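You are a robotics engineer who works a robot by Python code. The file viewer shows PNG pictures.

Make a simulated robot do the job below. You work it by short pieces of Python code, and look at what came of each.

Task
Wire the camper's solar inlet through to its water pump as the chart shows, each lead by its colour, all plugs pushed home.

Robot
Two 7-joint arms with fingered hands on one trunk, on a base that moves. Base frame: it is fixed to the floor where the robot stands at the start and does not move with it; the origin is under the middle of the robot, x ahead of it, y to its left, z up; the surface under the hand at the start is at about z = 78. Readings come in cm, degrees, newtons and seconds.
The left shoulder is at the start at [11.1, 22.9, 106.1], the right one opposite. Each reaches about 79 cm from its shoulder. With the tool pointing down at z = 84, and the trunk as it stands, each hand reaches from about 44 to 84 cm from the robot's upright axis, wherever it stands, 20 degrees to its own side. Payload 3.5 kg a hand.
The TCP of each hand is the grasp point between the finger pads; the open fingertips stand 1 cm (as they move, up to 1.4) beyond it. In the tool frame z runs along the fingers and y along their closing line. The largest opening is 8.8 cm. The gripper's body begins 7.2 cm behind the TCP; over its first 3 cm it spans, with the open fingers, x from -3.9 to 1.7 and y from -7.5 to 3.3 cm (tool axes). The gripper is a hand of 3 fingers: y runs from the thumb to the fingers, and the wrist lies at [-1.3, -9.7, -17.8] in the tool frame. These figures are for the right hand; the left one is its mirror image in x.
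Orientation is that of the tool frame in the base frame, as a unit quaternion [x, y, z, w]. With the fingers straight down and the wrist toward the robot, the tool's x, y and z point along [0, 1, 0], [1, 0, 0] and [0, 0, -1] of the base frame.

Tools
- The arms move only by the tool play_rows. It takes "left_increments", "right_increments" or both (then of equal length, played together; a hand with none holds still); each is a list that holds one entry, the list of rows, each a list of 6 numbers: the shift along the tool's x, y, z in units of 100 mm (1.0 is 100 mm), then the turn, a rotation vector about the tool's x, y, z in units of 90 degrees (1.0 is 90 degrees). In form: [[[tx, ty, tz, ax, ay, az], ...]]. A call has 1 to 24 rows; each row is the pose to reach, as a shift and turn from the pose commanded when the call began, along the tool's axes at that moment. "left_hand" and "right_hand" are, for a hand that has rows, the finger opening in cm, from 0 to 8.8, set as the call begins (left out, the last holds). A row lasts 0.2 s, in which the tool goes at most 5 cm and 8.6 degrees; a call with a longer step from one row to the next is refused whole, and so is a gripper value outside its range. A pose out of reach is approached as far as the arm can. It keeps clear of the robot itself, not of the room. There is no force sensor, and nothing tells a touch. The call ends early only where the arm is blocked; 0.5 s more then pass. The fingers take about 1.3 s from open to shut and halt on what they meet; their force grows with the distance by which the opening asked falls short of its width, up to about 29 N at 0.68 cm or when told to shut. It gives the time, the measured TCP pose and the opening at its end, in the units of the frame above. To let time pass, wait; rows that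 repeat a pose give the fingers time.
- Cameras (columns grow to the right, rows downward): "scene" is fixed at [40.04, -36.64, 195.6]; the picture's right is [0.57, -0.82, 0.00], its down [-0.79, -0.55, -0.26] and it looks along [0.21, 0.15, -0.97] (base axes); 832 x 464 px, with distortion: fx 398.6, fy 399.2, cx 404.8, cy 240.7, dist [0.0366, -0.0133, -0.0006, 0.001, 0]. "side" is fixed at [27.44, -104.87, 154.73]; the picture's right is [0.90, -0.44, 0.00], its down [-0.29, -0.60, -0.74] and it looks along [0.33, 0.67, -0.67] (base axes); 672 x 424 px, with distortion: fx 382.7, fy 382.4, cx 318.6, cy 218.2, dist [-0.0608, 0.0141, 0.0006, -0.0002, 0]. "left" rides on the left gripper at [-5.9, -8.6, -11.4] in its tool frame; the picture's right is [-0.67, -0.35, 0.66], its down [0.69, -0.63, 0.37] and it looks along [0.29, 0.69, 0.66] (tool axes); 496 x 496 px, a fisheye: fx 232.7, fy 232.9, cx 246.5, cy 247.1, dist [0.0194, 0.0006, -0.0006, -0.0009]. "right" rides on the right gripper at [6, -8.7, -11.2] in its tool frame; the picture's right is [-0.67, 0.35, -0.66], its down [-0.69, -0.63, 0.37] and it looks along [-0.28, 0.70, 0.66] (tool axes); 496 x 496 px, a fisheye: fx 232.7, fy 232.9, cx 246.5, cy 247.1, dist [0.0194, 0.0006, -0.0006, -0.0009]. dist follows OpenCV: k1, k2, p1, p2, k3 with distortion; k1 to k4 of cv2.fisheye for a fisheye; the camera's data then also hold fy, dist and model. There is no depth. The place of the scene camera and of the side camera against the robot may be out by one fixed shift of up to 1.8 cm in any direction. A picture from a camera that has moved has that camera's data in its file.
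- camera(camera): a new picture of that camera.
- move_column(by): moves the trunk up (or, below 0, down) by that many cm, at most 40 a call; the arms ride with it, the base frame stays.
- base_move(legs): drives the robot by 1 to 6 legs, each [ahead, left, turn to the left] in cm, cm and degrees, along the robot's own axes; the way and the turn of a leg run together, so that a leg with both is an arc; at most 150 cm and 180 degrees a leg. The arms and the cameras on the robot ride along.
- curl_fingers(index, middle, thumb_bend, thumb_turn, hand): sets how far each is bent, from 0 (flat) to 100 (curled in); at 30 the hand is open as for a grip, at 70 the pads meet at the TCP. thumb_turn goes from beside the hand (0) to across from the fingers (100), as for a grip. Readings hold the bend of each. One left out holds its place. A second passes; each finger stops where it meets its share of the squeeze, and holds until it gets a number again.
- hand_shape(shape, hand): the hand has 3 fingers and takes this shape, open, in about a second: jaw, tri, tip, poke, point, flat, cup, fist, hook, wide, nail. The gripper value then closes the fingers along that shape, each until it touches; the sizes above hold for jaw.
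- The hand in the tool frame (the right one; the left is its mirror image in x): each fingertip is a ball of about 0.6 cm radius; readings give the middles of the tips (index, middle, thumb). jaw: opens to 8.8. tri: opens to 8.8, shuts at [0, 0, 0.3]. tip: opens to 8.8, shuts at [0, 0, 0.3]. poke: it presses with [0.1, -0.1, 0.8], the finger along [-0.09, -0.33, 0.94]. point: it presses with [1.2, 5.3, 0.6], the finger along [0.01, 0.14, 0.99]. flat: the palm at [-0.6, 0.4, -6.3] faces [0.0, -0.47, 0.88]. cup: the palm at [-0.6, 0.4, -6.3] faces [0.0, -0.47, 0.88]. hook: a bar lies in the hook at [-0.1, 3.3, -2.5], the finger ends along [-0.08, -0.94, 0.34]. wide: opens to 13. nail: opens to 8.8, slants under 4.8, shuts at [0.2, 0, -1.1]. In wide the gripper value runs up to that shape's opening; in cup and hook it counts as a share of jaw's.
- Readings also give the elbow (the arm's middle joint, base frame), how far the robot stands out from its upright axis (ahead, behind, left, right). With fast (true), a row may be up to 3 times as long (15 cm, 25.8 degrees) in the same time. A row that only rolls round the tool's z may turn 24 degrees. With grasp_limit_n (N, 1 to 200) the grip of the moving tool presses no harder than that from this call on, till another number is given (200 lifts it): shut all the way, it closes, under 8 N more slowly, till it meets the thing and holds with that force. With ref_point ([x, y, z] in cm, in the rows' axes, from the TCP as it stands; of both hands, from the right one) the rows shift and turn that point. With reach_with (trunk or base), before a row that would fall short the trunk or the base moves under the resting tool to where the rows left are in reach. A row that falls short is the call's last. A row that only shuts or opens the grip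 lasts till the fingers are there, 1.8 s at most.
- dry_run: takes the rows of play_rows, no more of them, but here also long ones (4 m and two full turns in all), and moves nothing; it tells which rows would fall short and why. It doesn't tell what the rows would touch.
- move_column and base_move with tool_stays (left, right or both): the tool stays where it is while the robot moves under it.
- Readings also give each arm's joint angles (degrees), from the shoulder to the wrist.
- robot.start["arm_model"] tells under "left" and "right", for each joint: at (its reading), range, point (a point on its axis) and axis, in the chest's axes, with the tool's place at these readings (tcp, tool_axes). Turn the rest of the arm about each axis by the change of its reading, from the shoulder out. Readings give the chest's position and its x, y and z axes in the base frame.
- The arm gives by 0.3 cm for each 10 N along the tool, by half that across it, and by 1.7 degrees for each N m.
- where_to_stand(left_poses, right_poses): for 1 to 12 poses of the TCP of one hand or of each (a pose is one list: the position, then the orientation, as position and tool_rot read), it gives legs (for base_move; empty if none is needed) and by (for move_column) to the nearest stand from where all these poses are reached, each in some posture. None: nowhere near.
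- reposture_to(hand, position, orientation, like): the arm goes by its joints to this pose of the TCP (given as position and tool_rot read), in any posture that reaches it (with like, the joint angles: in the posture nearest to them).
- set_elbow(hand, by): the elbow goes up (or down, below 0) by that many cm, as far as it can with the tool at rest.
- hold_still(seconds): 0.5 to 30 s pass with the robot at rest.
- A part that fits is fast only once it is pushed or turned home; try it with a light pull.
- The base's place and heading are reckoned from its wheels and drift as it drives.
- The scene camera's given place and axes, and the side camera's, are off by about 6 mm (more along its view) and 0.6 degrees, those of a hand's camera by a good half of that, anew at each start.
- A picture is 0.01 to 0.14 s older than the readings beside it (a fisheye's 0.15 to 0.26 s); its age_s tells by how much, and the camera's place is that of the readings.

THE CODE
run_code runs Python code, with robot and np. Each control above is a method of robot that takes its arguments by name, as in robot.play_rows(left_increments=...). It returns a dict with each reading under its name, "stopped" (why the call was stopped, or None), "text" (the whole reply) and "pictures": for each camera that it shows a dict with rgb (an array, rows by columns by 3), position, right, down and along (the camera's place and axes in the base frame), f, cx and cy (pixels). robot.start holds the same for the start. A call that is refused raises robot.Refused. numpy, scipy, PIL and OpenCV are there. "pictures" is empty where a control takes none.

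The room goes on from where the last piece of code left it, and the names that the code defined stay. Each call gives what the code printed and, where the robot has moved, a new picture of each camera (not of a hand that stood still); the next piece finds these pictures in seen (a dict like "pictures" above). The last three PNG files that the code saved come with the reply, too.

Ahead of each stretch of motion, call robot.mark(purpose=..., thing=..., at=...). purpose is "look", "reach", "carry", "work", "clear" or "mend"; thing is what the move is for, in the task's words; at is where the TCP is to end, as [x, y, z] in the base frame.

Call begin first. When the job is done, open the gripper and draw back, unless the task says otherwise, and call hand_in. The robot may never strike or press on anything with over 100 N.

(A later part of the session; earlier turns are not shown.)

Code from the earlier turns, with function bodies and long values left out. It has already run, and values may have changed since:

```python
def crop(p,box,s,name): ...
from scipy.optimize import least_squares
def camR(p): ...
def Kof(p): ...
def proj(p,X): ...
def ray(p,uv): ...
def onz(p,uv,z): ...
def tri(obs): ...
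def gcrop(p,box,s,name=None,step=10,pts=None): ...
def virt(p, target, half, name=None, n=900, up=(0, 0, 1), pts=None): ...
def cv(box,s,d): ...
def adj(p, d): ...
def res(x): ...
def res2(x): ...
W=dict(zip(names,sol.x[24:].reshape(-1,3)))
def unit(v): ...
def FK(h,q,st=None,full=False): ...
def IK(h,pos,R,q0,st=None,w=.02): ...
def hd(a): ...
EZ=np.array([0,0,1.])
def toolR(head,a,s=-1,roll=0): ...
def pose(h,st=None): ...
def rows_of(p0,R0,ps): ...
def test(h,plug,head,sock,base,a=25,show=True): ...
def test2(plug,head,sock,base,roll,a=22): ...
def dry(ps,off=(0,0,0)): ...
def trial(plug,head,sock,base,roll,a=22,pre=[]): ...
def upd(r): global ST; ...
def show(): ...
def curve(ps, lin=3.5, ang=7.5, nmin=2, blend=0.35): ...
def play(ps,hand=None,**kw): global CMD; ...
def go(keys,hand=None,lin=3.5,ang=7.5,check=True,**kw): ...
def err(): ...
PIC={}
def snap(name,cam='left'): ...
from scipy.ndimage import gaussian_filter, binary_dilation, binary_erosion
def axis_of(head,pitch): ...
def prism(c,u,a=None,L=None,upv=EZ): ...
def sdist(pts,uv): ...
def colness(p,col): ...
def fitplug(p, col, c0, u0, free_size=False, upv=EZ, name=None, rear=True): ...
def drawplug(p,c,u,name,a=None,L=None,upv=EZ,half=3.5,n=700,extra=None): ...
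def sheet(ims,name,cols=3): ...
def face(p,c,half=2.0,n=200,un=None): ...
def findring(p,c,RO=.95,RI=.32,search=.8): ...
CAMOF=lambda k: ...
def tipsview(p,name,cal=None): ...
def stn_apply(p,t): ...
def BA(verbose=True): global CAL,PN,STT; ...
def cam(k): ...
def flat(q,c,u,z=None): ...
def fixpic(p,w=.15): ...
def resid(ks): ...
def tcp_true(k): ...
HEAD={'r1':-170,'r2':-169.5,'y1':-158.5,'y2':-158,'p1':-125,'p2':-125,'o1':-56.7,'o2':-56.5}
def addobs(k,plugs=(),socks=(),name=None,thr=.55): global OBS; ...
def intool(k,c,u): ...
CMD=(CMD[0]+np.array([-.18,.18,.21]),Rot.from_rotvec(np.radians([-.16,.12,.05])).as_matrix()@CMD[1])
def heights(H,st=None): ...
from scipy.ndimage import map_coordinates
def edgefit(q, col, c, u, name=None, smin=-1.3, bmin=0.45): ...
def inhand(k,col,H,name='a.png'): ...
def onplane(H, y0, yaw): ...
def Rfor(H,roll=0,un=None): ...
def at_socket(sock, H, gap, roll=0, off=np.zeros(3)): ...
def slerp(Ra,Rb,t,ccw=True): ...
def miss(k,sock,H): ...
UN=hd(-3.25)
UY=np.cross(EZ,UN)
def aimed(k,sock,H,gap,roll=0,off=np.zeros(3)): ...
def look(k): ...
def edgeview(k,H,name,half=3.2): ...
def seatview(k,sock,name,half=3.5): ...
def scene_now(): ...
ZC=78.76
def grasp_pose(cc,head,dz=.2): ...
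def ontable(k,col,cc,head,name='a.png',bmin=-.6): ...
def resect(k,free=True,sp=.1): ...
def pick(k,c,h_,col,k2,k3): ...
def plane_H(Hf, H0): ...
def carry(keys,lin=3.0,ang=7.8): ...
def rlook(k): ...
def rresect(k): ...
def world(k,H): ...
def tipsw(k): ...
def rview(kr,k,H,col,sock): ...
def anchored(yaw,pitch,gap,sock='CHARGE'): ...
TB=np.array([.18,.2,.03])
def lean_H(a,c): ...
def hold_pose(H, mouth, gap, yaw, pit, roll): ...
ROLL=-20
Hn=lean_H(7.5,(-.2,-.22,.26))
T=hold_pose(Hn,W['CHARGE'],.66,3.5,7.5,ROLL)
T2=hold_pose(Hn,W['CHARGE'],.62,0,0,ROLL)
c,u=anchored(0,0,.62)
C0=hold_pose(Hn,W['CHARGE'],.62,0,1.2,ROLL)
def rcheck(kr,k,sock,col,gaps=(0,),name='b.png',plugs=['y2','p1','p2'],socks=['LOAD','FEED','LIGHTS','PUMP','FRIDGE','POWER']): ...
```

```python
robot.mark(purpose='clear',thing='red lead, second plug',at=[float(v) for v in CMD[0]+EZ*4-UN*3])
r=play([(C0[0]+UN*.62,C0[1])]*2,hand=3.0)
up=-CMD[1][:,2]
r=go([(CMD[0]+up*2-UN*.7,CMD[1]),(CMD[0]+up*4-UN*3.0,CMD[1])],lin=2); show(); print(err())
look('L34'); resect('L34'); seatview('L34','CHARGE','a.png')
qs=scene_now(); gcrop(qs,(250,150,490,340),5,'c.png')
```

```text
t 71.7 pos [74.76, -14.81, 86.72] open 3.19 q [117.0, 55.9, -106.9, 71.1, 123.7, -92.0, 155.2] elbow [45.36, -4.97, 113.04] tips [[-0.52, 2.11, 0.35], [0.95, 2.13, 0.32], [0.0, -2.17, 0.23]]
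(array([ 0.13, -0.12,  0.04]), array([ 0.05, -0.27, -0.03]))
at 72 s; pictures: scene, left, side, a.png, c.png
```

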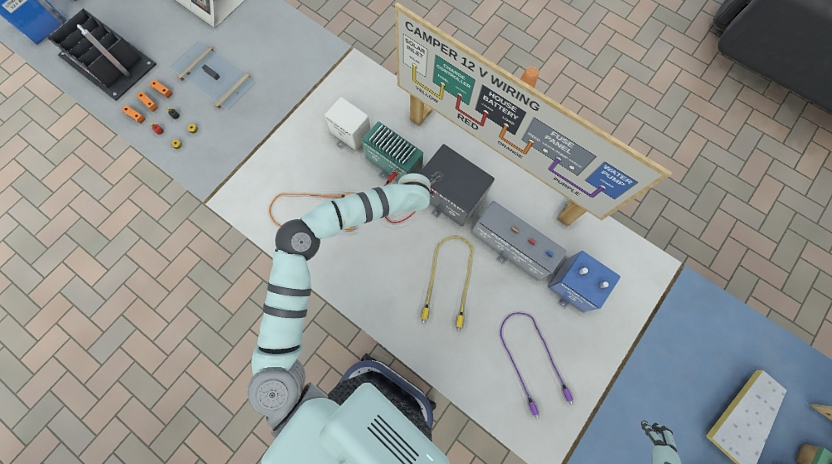

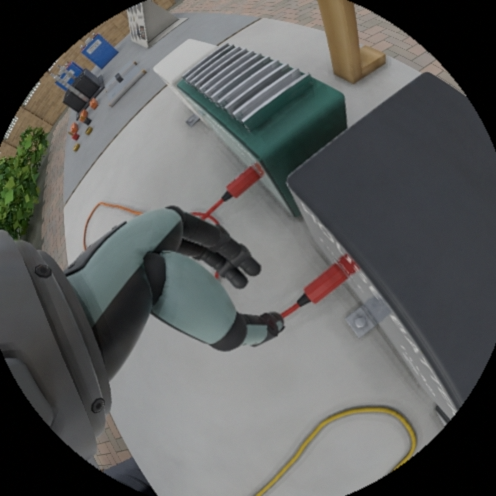

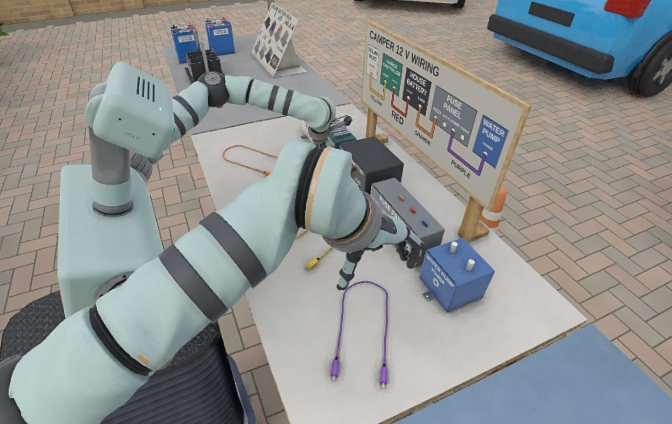

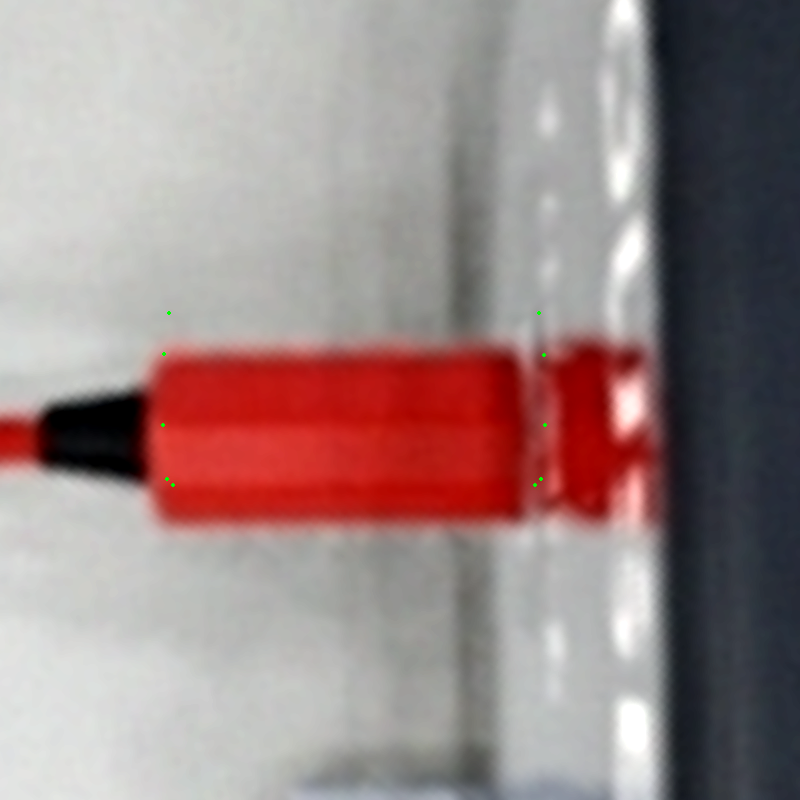

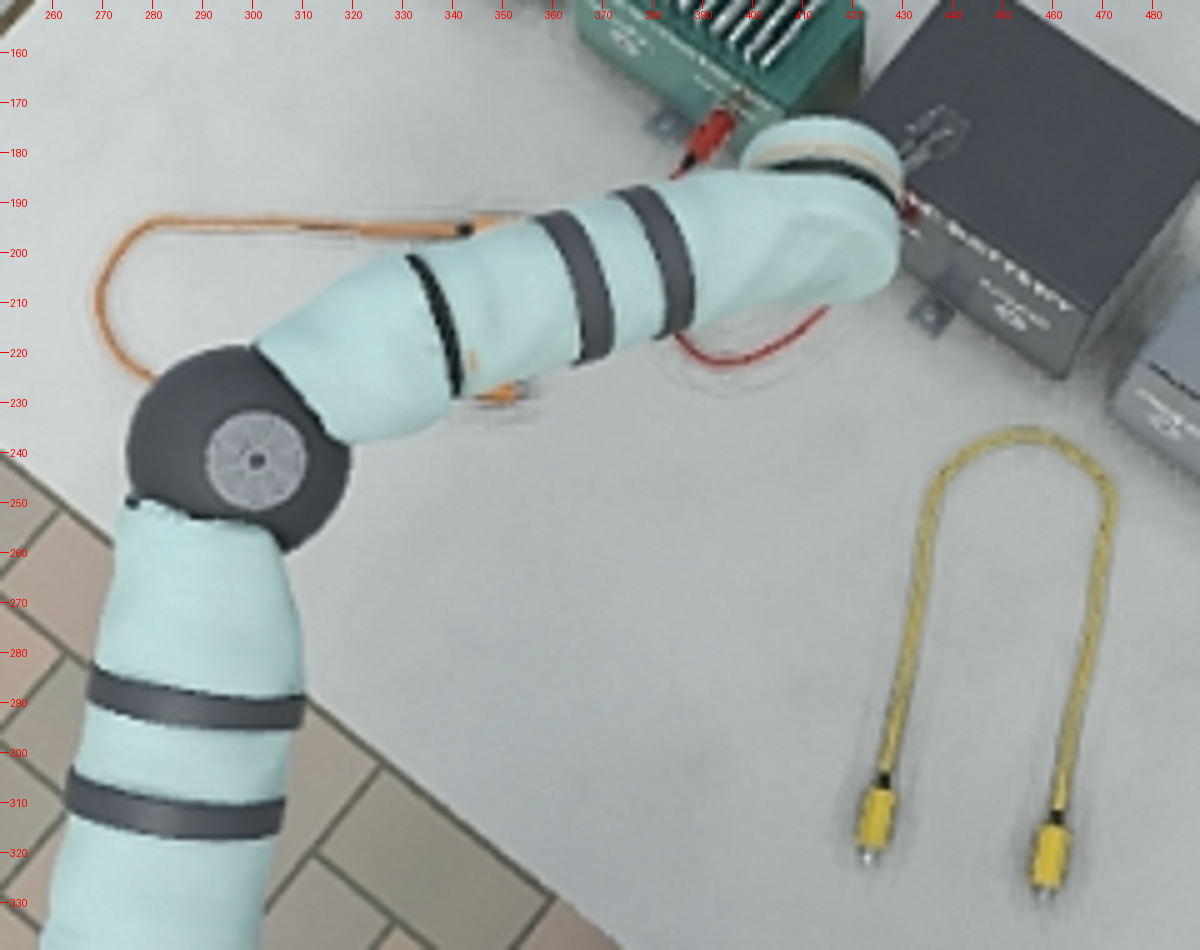

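```python
A=11; RO_=1.8
Hn=lean_H(A,(-.2,-.25,.42))
def trial(plug,sock,roll,off=(0,0,0),stand=6):
    G=grasp_pose(W[plug+'c'],HEAD[plug]); T=at_socket(sock,Hn,stand,roll); T2=at_socket(sock,Hn,-1.5,roll)
    mid=((G[0]+T[0])/2+EZ*8,toolR((HEAD[plug]-3)/2,A,roll=roll/2))
    pre=[((CMD[0]+np.array(off)+G[0])/2+EZ*8,toolR((HEAD[plug]-3)/2,A))]
    ps=pre+[(G[0]+EZ*6,G[1]),G,(G[0]+EZ*6,G[1]),mid,T,T2,(T[0]+EZ*5,T[1])]
    t=robot.dry_run(left_increments=[rows_of(*CMD,[(p-np.array(off),R) for p,R in ps])])['text'].split('\n')[0]
    qq,e=IK('left',T2[0]-np.array(off),T2[1],np.array([100,55,-90,65,115,-80,150.]),w=.005)
    print(plug,sock,roll,off,t[:130],qq.round(0),round(e,1))
for ro in(-20,-35,-50):
    trial('o2','FEED',ro); trial('o1','LOAD',ro)
for ro in(-20,-35):
    trial('o2','FEED',ro,(0,-12,0)); trial('o1','LOAD',ro,(0,-12,0))
for ro in(10,0,-15):
    trial('y1','PANEL',ro); trial('y2','SOLAR',ro)
for ro in(0,-15):
    trial('y1','PANEL',ro,(1,10,0)); trial('y2','SOLAR',ro,(1,10,0))
```

```text
o2 FEED -20 (0, 0, 0) every row is in reach [ 108.   16.  -83.   32.  113. -107.  165.] 0.0
o1 LOAD -20 (0, 0, 0) every row is in reach [ 107.   36.  -91.   51.  116. -100.  162.] 0.0
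o2 FEED -35 (0, 0, 0) every row is in reach [106.  27. -83.  44. 119. -95. 162.] 0.0
o1 LOAD -35 (0, 0, 0) every row is in reach [102.  42. -83.  53. 119. -93. 155.] 0.0
o2 FEED -50 (0, 0, 0) every row is in reach [100.  33. -75.  50. 121. -86. 156.] 0.0
o1 LOAD -50 (0, 0, 0) every row is in reach [ 95.  45. -70.  53. 122. -89. 147.] 0.0
o2 FEED -20 (0, -12, 0) every row is in reach [108.  39. -93.  55. 117. -98. 163.] 0.0
o1 LOAD -20 (0, -12, 0) every row is in reach [101.  50. -86.  56. 111. -98. 151.] 0.0
o2 FEED -35 (0, -12, 0) every row is in reach [103.  45. -84.  57. 120. -91. 155.] 0.0
o1 LOAD -35 (0, -12, 0) every row is in reach [ 96.  53. -75.  53. 117. -94. 142.] 0.0
y1 PANEL 10 (0, 0, 0) every row is in reach [  93.   50.  -77.   44.   77. -101.  141.] 0.0
y2 SOLAR 10 (0, 0, 0) left hand would fall short: row 7 (row 7: the arm is stretched; short by 2.2 cm and 0.0 degrees; another posture of the arm reache [ 93.  46. -87.  11.  80. -70. 108.] 1.5
y1 PANEL 0 (0, 0, 0) every row is in reach [ 94.  51. -77.  40.  85. -96. 134.] 0.0
y2 SOLAR 0 (0, 0, 0) left hand would fall short: row 7 (row 7: the arm is stretched; short by 3.5 cm and 0.0 degrees; another posture of the arm reache [ 94.  49. -87.  11.  92. -71. 102.] 2.4
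y1 PANEL -15 (0, 0, 0) every row is in reach [ 94.  49. -69.  26.  95. -92. 119.] 0.0
y2 SOLAR -15 (0, 0, 0) left hand would fall short: row 7, 8 (row 7: the arm is stretched; short by 6.3 cm and 0.0 degrees; another posture of the arm rea [ 93.  53. -85.  11. 108. -73.  95.] 4.2
y1 PANEL 0 (1, 10, 0) every row is in reach [ 100.   49.  -86.   54.   96. -105.  154.] 0.0
y2 SOLAR 0 (1, 10, 0) every row is in reach [ 93.  52. -76.  35.  84. -91. 127.] 0.0
y1 PANEL -15 (1, 10, 0) every row is in reach [ 98.  53. -81.  51. 104. -98. 144.] 0.0
y2 SOLAR -15 (1, 10, 0) left hand would fall short: row 7 (row 7: the arm is stretched; short by 0.5 cm and 0.0 degrees; another posture of the arm reache [ 96.  46. -71.  12.  97. -86. 106.] 0.3
at 72 s; pictures: scene, side
```

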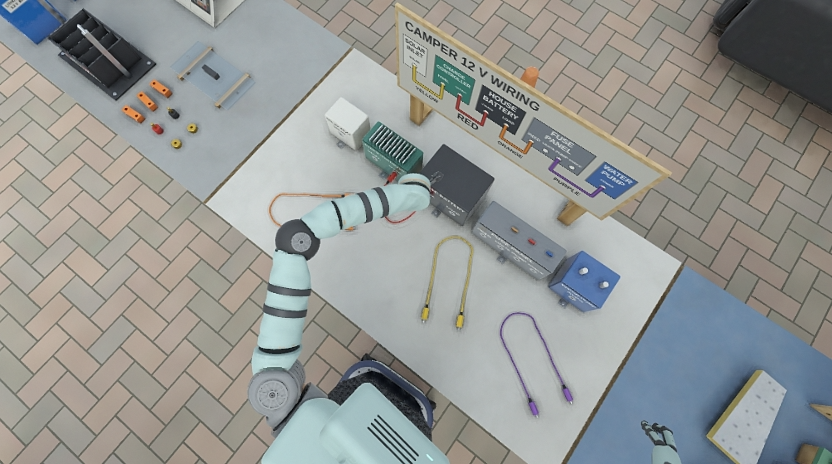

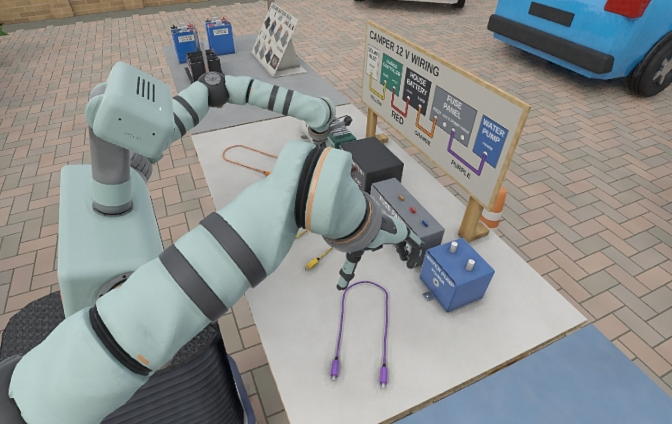

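```python
for k in('L20','L21','L22'):
    q=cam(k); c,u,a,L=fitplug(q,'o',W['o1c'],hd(-56.7),free_size=True); print(k,flat(q,c,u),a,L)
print(W['o1c'],W['o2c'])
q=cam('L21'); G=grasp_pose(W['o1c'],-56.7); tips=G[0]+np.array([[-.5,2.1,.33],[.9,2.1,.3],[0,-2.2,.2]])@G[1].T
virt(q,W['o1c'],9,'a.png',pts=tips)
virt(cam('L28'),W['o1c'],9,'b.png',pts=tips)
```

```text
L20 (array([67.99,  4.16, 78.76]), np.float64(-57.6876371642738)) 0.6836649250493125 2.419353450151831
L21 (array([68.2 ,  3.93, 78.76]), np.float64(-58.39065800623783)) 0.7214686654946322 2.4265171482945695
L22 (array([68.08,  4.04, 78.76]), np.float64(-58.31929417711109)) 0.7252322722188648 2.4451501937955187
[68.02  3.91 78.75] [59.54 -1.35 78.76]
at 72 s; pictures: a.png, b.png
```

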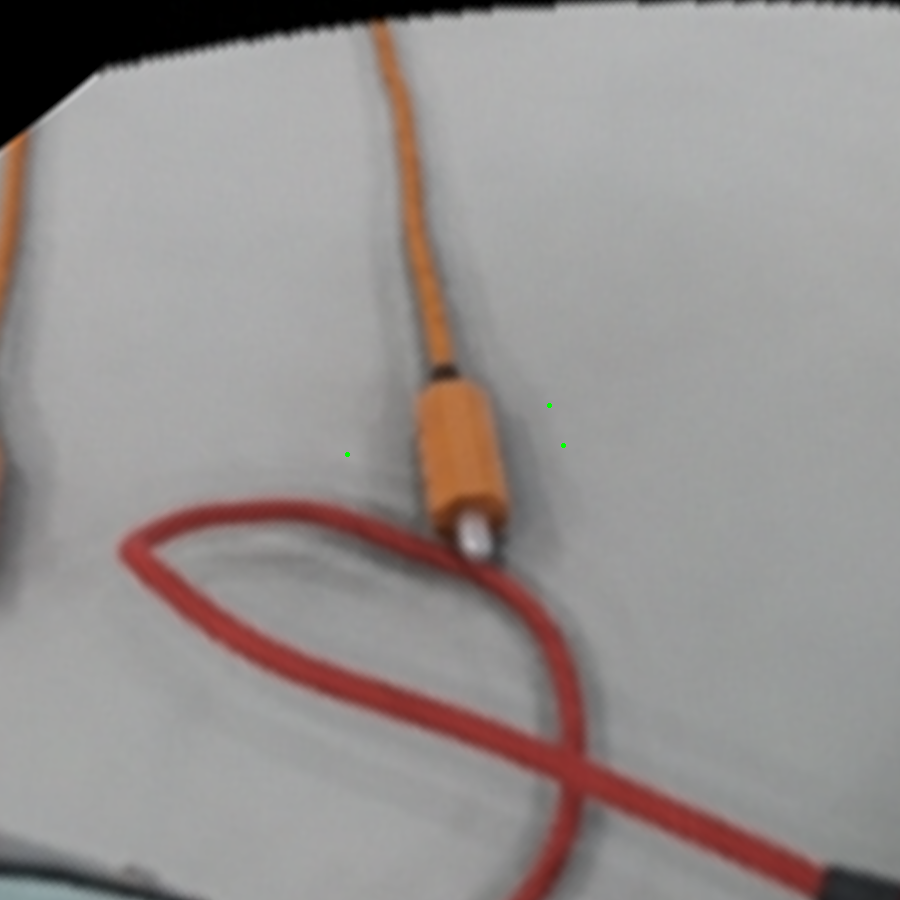

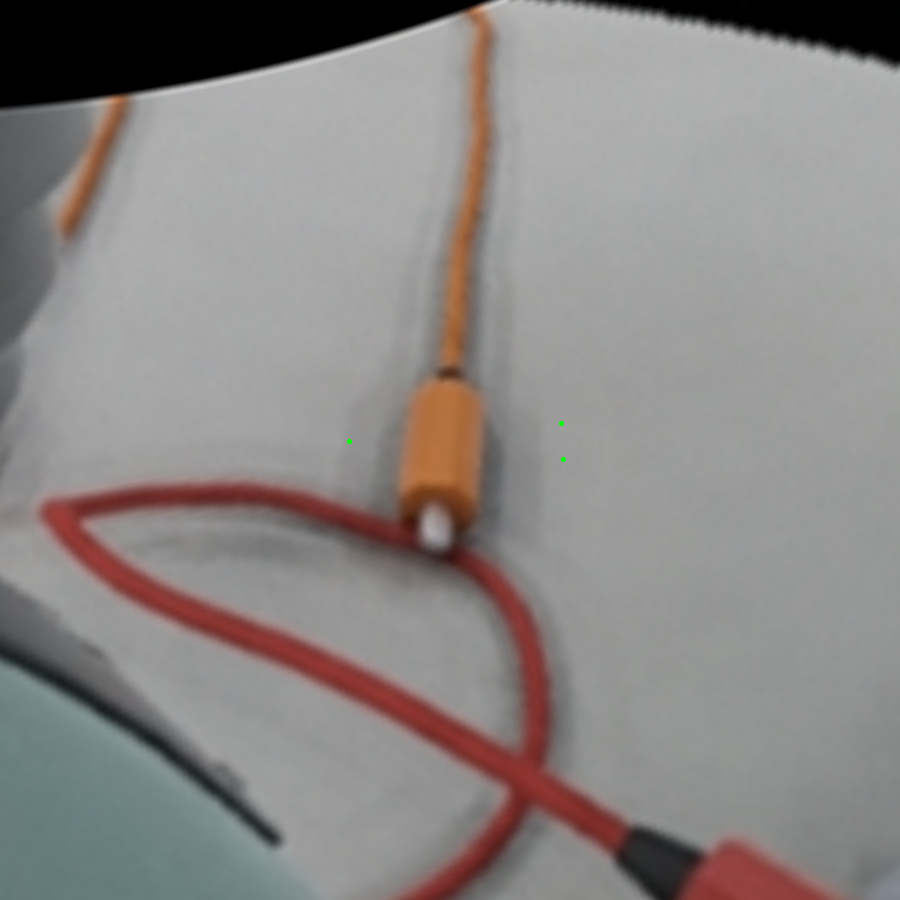

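```python
cc=W['o1c'].copy(); cc[2]=ZC; head=-57.3
def grasp_pose(cc,head,dz=.2):
    return cc-hd(head)*.25+EZ*dz+hd(head+90)*.2,toolR(head,A,roll=RO_)
G=grasp_pose(cc,head); G=(G[0]-np.array([.1,.1,0]),G[1])
robot.mark(purpose='reach',thing='orange lead, first plug',at=[float(v) for v in G[0]])
r=go([(np.array([71.5,-6,89.5]),toolR(-25,A,roll=-8)),(G[0]+EZ*6.5,G[1]),(G[0]+EZ*1.3,G[1])],lin=3,ang=7.5); show(); print(err())
look('L35'); resect('L35')
c,h_=ontable('L35','o',cc,head); print(intool('L35',c,hd(h_)))
```

```text
t 74.8 pos [68.13, 4.08, 80.33] open 3.19 q [99.7, 91.9, -105.7, 97.5, 68.9, -43.5, 99.2] elbow [31.88, 9.28, 110.26] tips [[-0.52, 2.11, 0.35], [0.95, 2.13, 0.32], [0.0, -2.17, 0.23]]
(array([ 0.17, -0.05,  0.07]), array([ 0.21, -0.18, -0.16]))
plug [68.14  3.78 78.76] -58.0 half width 0.753
(array([-0.05, -0.19,  1.59]), array([-0.98, -0.01,  0.19]))
at 75 s; pictures: scene, left, side, a.png
```

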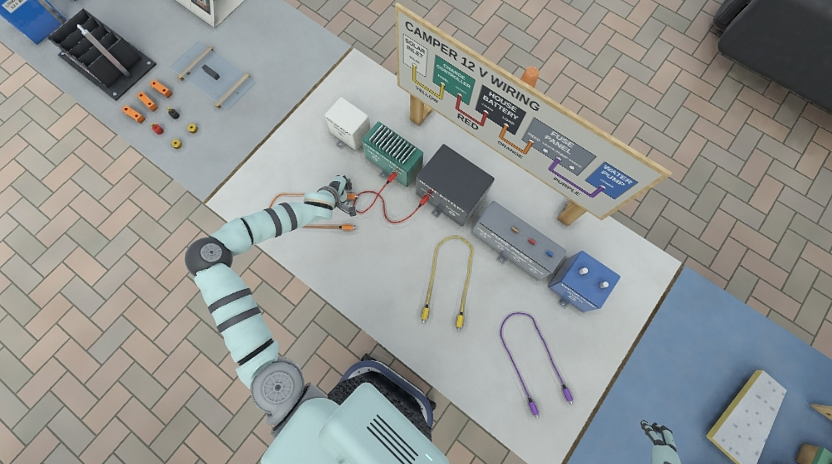

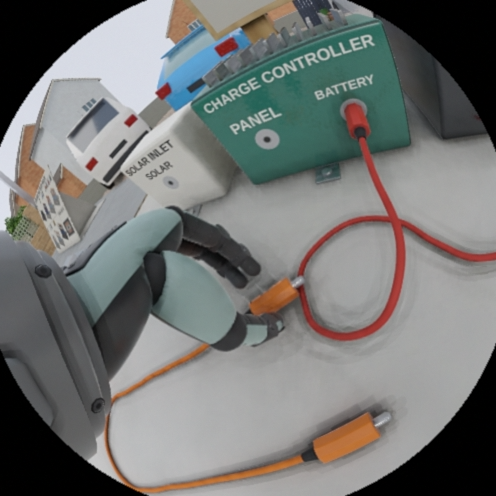

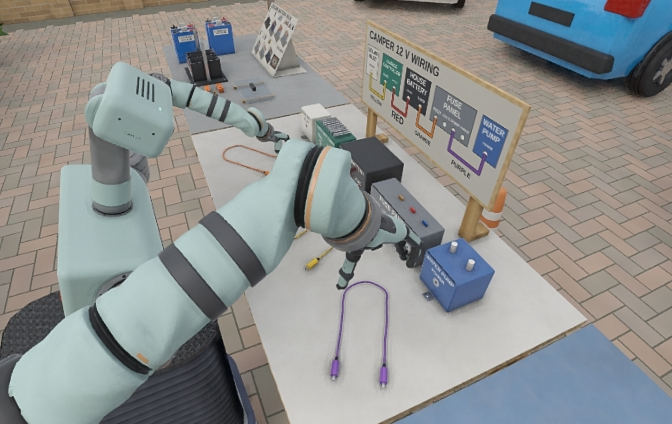

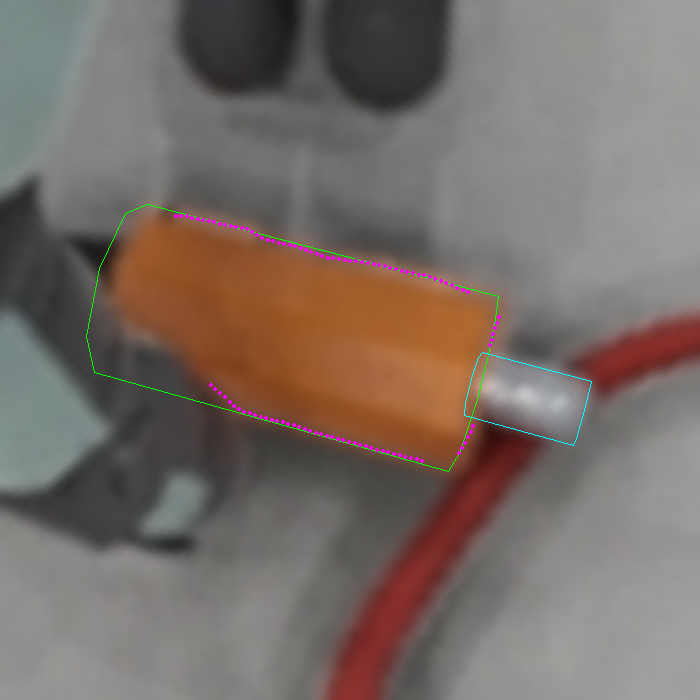

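```python
addobs('L35',['o2'],['PANEL'],'b.png')
q=cam('L35'); gcrop(q,(140,150,200,210),10,'c.png',pts=proj(q,[W['SOLAR']]))
resect('L35'); c,h_=ontable('L35','o',cc,head,name=None)
def pick(k,c,h_,col,k2,plugs=(),socks=(),force=24):
    G=grasp_pose(c,h_); p=PIC[k]; t=G[0]-(tcp_true(k)-p['cmd'][0])*[1,1,.5]; print('grasp cmd',t)
    play([((CMD[0]+t)/2,G[1]),(t,G[1])]); print(err())
    play([(t,G[1]),(t+EZ*.05,G[1]),(t+EZ*.1,G[1]),(t+EZ*.1,G[1]),(t+EZ*.1,G[1])],hand=0,grasp_limit_n=force); show(); print(err())
    look(k2)
    if plugs or socks: addobs(k2,plugs,socks)
    resect(k2)
    c2,h2=ontable(k2,col,c,h_,name='a.png',bmin=.45); H=intool(k2,c2,hd(h2)); print('on table, in tool',H,heights(H))
    return H
H0=pick('L35',c,h_,'o','L36',['o2'],['PANEL'])
```

```text
L35 PANEL 0.87 [ 1.36 -1.98]
L35 rms px 0.23 true-cmd [-0.05  0.22  0.02]
plug [67.96  3.97 78.76] -58.1 half width 0.75
grasp cmd [68.05  4.07 78.95]
(array([0.07, 0.01, 0.09]), array([ 0.3 , -0.38, -0.05]))
t 77.5 pos [68.14, 4.13, 79.14] open 0.71 q [98.0, 90.8, -105.6, 96.5, 67.1, -41.8, 99.7] elbow [32.54, 9.32, 109.95] tips [[-0.39, 0.86, 0.45], [0.98, 0.96, 0.3], [0.04, -1.14, 0.13]]
(array([0.09, 0.06, 0.09]), array([ 0.19, -0.31,  0.09]))
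L36 PANEL 0.83 [0.12 0.17]
L36 rms px 0.3 true-cmd [0.12 0.14 0.1 ]
plug [68.04  4.09 78.76] -60.7 half width 0.745
on table, in tool (array([ 0.04, -0.18,  0.39]), array([-0.98, -0.05,  0.19])) (array([ 0.02, -0.09,  0.25]), array([ 0.38, -1.  , -0.  ]))
at 78 s; pictures: scene, left, side, b.png, c.png, a.png
```

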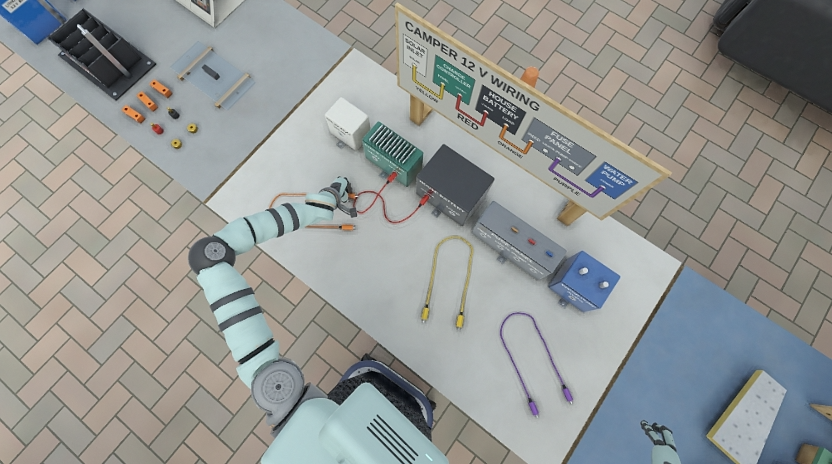

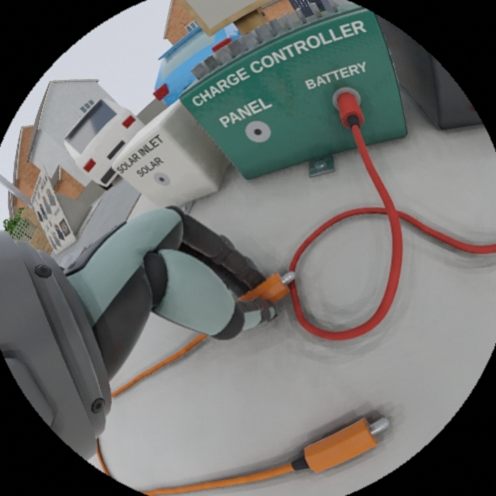

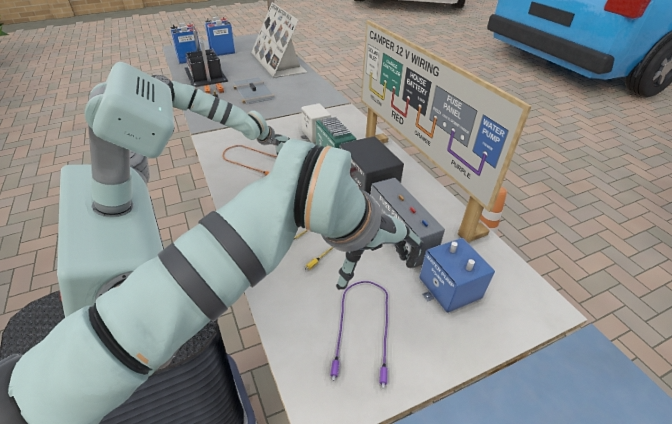

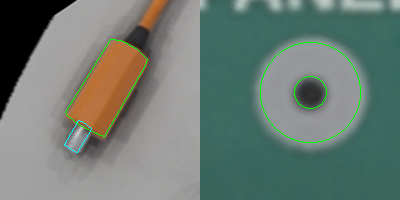

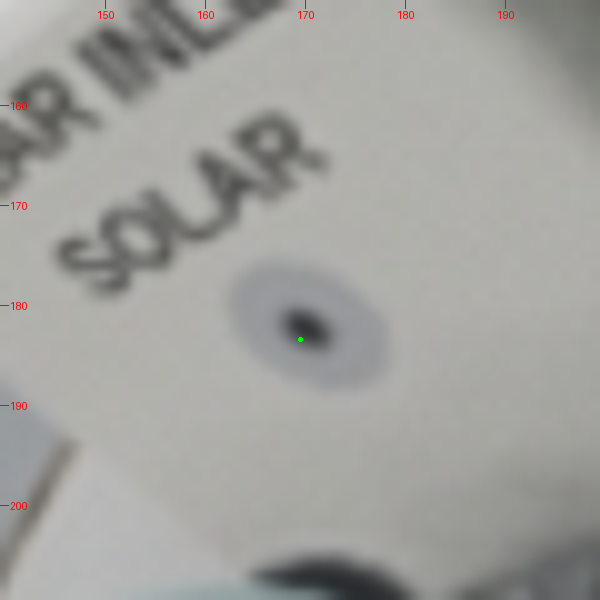

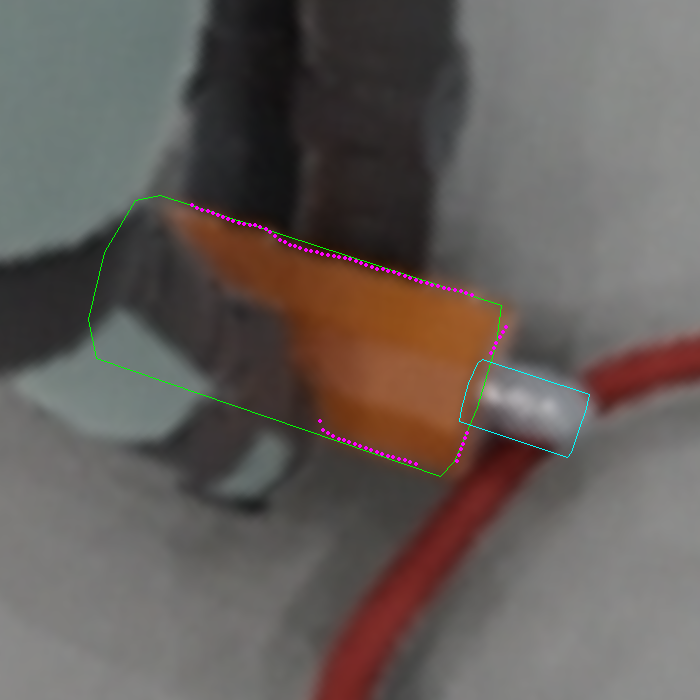

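```python
import inspect
def edgefit(q,col,c,u,name=None,smin=-1.3,bmin=.45):
    m=colness(q,col); dbg=[]
    for it in range(3):
        view=unit(c-q['position']); e2=unit(np.cross(view,u))
        t=np.linspace(-.4,.4,41); E={1:[],-1:[],0:[]}
        def edge(X,n):
            uv=proj(q,X+t[:,None]*n); v=map_coordinates(m,[uv[:,1],uv[:,0]],order=3,mode='nearest')
            g=-np.gradient(v); i=np.argmax(gaussian_filter(g,2)); lo=max(i-10,0); hi=min(i+11,41); w=np.maximum(g[lo:hi],0)
            return (w@t[lo:hi])/max(w.sum(),1e-6),v[lo],v[hi-1]
        ref=np.median(map_coordinates(m,proj(q,c+np.linspace(.6,1.3,8)[:,None]*u)[:,::-1].T,order=1))
        up=1 if (proj(q,c+e2)[0]-proj(q,c)[0])[1]<0 else -1
        for sgn in(1,-1):
            for s in np.arange(smin if sgn==up else bmin,1.41,.05):
                d,vi,vo=edge(c+u*s+e2*sgn*.77,e2*sgn)
                if vi>.45*ref and vo<.35*ref: E[sgn].append((s,sgn*(.77+d)))
        for w_ in np.r_[np.arange(-.65,-.44,.05),np.arange(.45,.66,.05)]:
            d,vi,vo=edge(c+u*1.6+e2*w_,u); E[0].append((w_,1.6+d))
        a,b,fr=map(np.array,(E[1],E[-1],E[0]))
        s=least_squares(lambda x:np.r_[x[0]+x[1]*a[:,0]+x[2]-a[:,1],x[0]+x[1]*b[:,0]-x[2]-b[:,1]],[0,0,.77],loss='soft_l1',f_scale=.02); x=s.x
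        dbg=np.r_[c+a[:,:1]*u+a[:,1:]*e2,c+b[:,:1]*u+b[:,1:]*e2,c+fr[:,1:]*u+fr[:,:1]*e2]
        bulge=max(unit(c+u*1.6-q['position'])@u,0)*.5
        c=c+e2*x[0]+u*(np.median(fr[:,1])-1.6-bulge); u=unit(u+e2*x[1])
    if name: drawplug(q,c,u,name,a=.72,upv=-q['Rt'][:,2] if 'Rt' in q else EZ,extra=dbg,half=3)
    return c,u,x[2]
c2,h2=ontable('L36','o',c,h_,name=None,bmin=.5); H0=intool('L36',c2,hd(h2)); print(H0)
ROLL=-25; SK='LOAD'
T=at_socket(SK,H0,6.5,ROLL); T=(T[0]-TB,T[1])
robot.mark(purpose='carry',thing='orange lead, first plug',at=[float(v) for v in at_socket(SK,H0,-.85,ROLL)[0]])
p0,R0=CMD
keys=[(p0+np.array([0,-1,8]),toolR(-55,A,roll=0)),(np.array([67.5,-14,89.]),toolR(-30,A,roll=-12)),(T[0]-UN*1.5+EZ*3.5+UY*1,toolR(-8,A,roll=ROLL)),T]
r=carry(keys); show(); print(err())
look('L37'); Hf=inhand('L37','o',H0,'b.png'); print(Hf)
addobs('L37',[],['PANEL','LOAD','FEED','LIGHTS'],'a.png'); resect('L37'); d=miss('L37',SK,Hf)
rlook('R37'); addobs('R37',['p1','p2'],['LOAD','FEED','LIGHTS','PUMP','FRIDGE','POWER']); rresect('R37')
sheet(rview('R37','L37',Hf,'o',SK),'c.png',3)
```

```text
plug [68.08  4.02 78.76] -60.5 half width 0.746
(array([-0.04, -0.19,  0.4 ]), array([-0.98, -0.04,  0.19]))
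17 rows
t 82.1 pos [70.32, -24.81, 83.18] open 0.71 q [120.2, 50.0, -111.4, 84.1, 123.4, -83.1, 173.0] elbow [46.24, -8.0, 113.86] tips [[-0.5, 0.87, 0.38], [0.98, 0.96, 0.3], [0.04, -1.14, 0.13]]
(array([ 0.02, -0.02,  0.04]), array([ 0.22, -0.32, -0.09]))
half width 0.745
(array([-0.08, -0.21,  0.42]), array([-0.98, -0.05,  0.19]))
L37 PANEL 0.73 [-0.76  0.71]
L37 LOAD 0.74 [-0.17  2.6 ]
L37 FEED 0.59 [-0.3  3.7]
L37 LIGHTS 0.14 [-0.58  4.36]
L37 rms px 0.13 true-cmd [ 0.18  0.11 -0.05]
to hole: along 6.45 left 0.12 up 0.08; axis yaw -0.3 pitch 0.2
R37 LOAD 0.89 [ 0.3  -0.07]
R37 FEED 0.68 [ 0.09 -0.12]
R37 LIGHTS 0.73 [ 0.18 -0.18]
R37 PUMP 0.72 [-0.09 -0.26]
R37 FRIDGE 0.74 [-0.04 -0.37]
R37 POWER 0.89 [-0.03 -0.35]
R37 [ 0.04 -0.07 -0.01  0.11 -0.14 -0.04  0.03 -0.05 -0.09 -0.03  0.14  0.02  0.06  0.08 -0.05 -0.02]
at 82 s; pictures: scene, left, side, b.png, a.png, c.png
```

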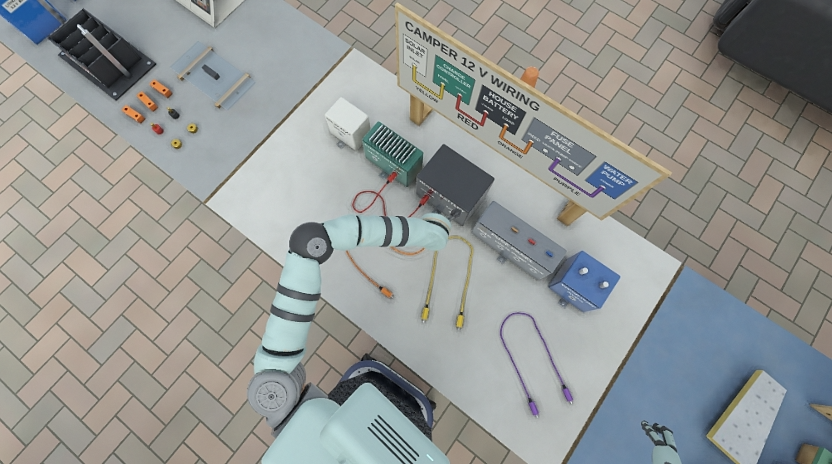

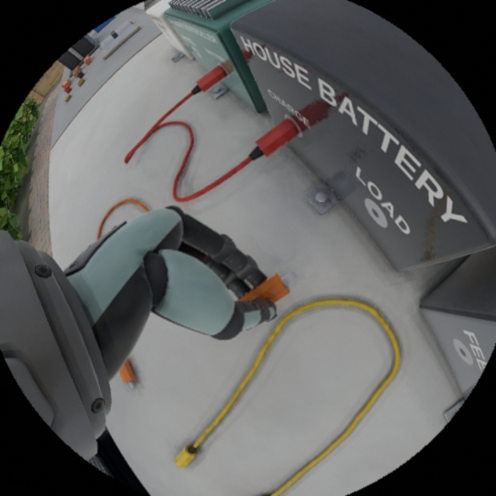

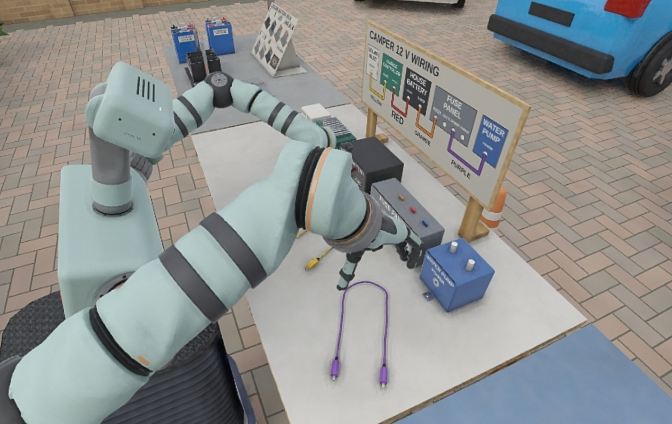

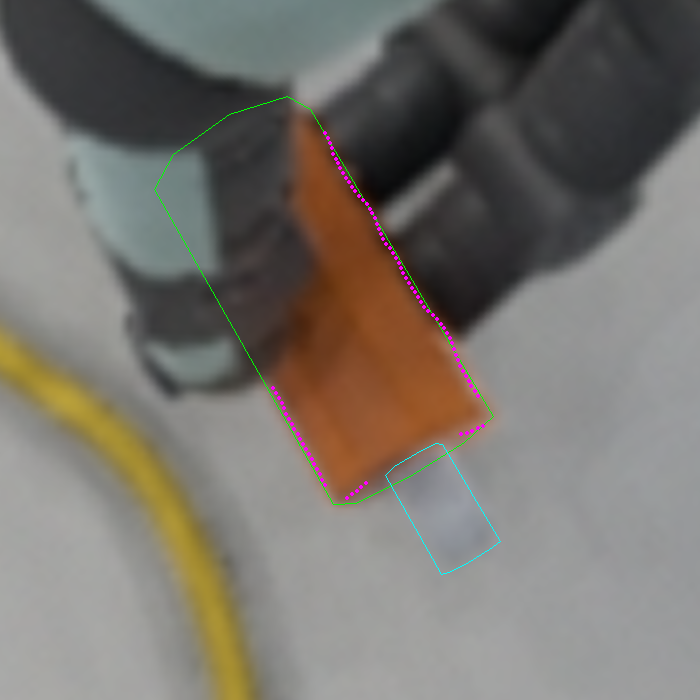

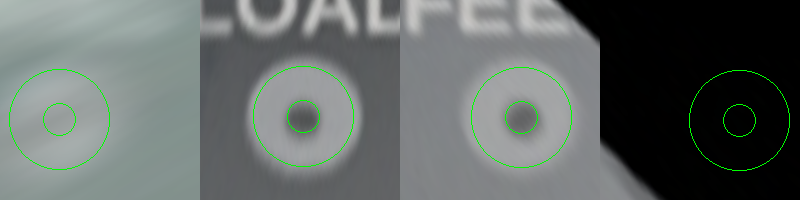

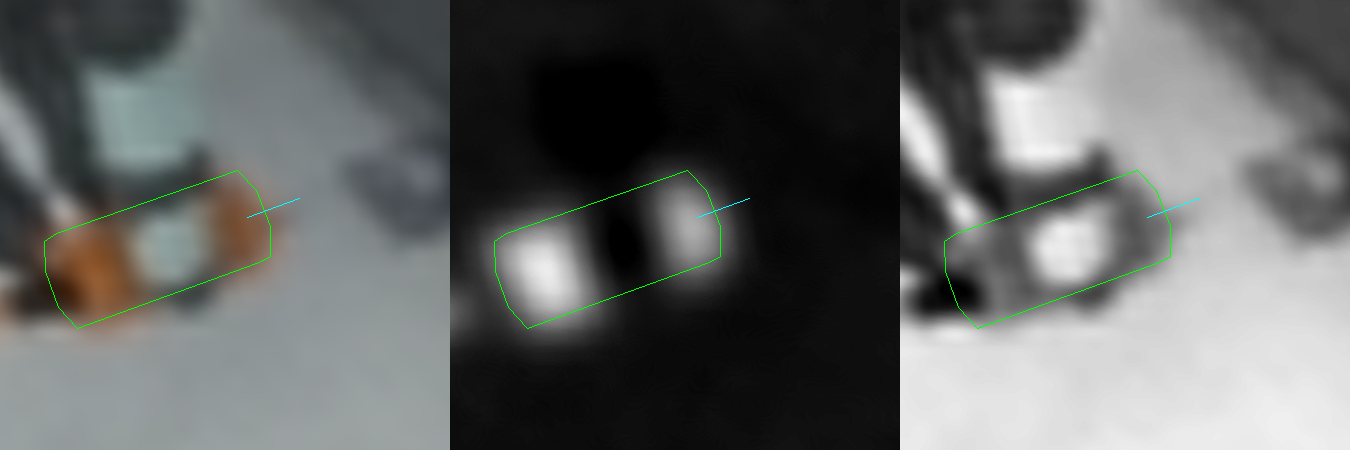

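```python
H=Hf
def enter(k,sock,H,roll,off=np.zeros(3),depth=.45):
    C=aimed(k,sock,H,0,roll,off); ps=curve([CMD,(C[0]-UN*1.0,C[1])],2.0,5)[:-1]+[(C[0]+UN*s,C[1]) for s in(-.9,-.45,-.1,.2,depth)]
    t=robot.dry_run(left_increments=[rows_of(*CMD,ps+[(C[0]+UN*1.6,C[1])])])['text']
    if 'every row' not in t: raise RuntimeError(t)
    play(ps); show(); print(err()); return C
robot.mark(purpose='work',thing='orange lead, first plug',at=[float(v) for v in at_socket(SK,H,-.85,ROLL)[0]])
C0=enter('L37',SK,H,ROLL,EZ*.03)
look('L38'); resect('L38'); edgeview('L38',H,'c.png')
rcheck('R38','L38',SK,'o',(.62,),plugs=['p1','p2'],socks=['FEED','LIGHTS','PUMP','FRIDGE','POWER'])
```

```text
t 84.2 pos [77.24, -24.97, 83.35] open 0.73 q [114.5, 39.0, -107.1, 56.4, 129.4, -88.8, 159.4] elbow [48.45, -12.86, 110.24] tips [[-0.38, 0.93, 0.26], [0.98, 1.16, 0.32], [0.28, -1.24, 0.25]]
(array([0.04, 0.1 , 0.1 ]), array([ 0.04,  0.03, -0.16]))
at 84 s; pictures: scene, left, side, c.png, b.png
```

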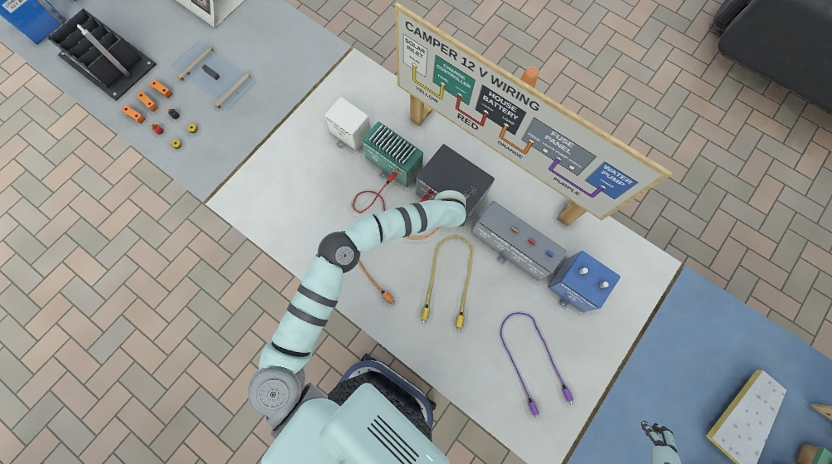

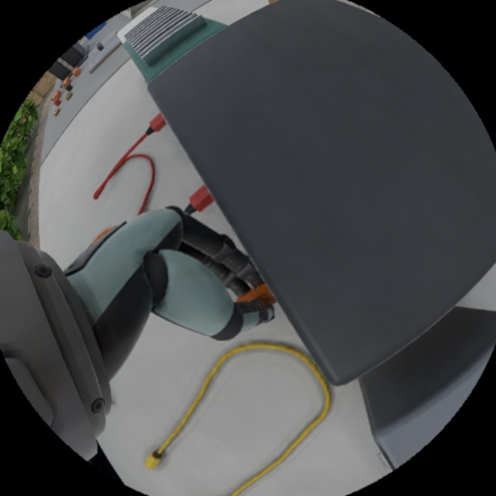

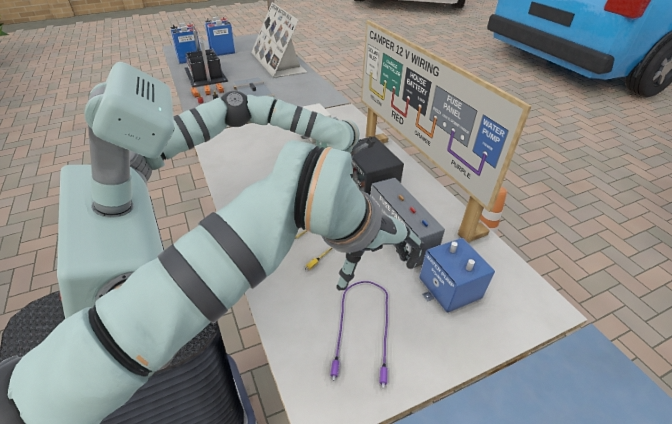

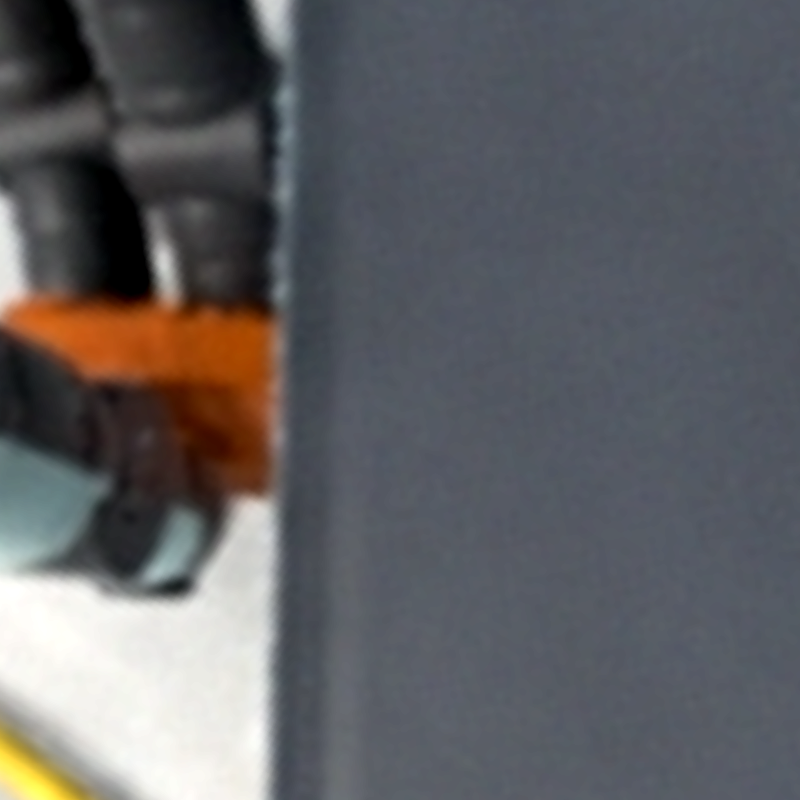

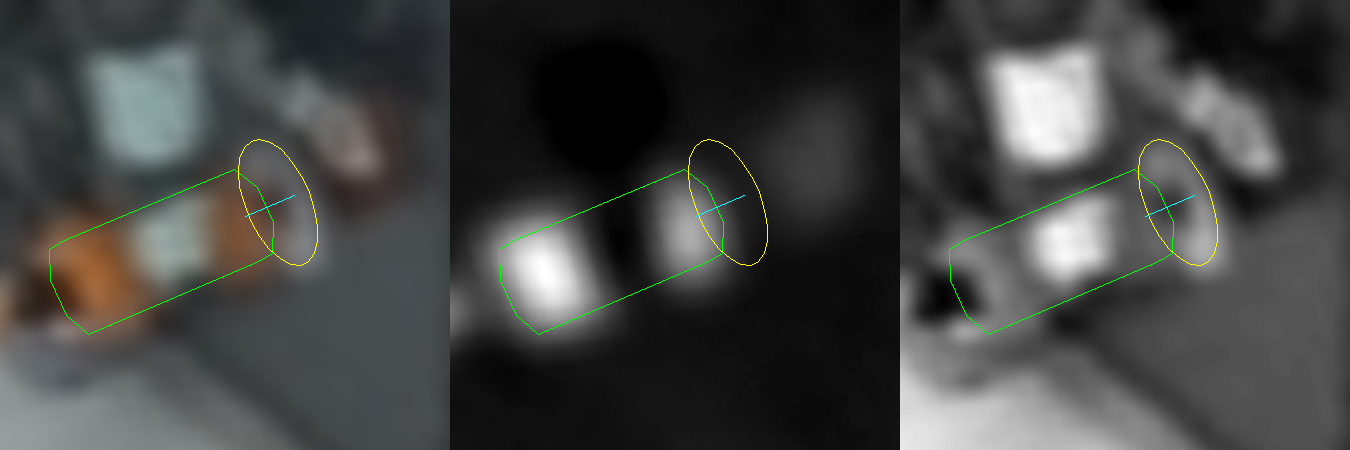

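```python
C0=(C0[0]-EZ*.03,C0[1])
r=play([(C0[0]+UN*s,C0[1]) for s in(.7,.95,1.2,1.4,1.55,1.55)]); show(); print(err())
look('L39'); resect('L39'); edgeview('L39',H,'c.png',half=4)
rcheck('R39','L39',SK,'o',(.1,),plugs=['p1','p2'],socks=['FEED','LIGHTS','PUMP','FRIDGE','POWER'])
```

```text
t 85.6 pos [78.06, -25.15, 83.18] open 0.7 q [113.4, 36.5, -106.2, 50.8, 130.3, -90.2, 157.1] elbow [48.76, -13.97, 109.33] tips [[-0.38, 0.93, 0.26], [1.08, 1.09, 0.38], [0.42, -1.09, 0.16]]
(array([-0.24, -0.01, -0.04]), array([ 0.14,  0.28, -0.09]))
at 86 s; pictures: scene, left, side, c.png, b.png
```

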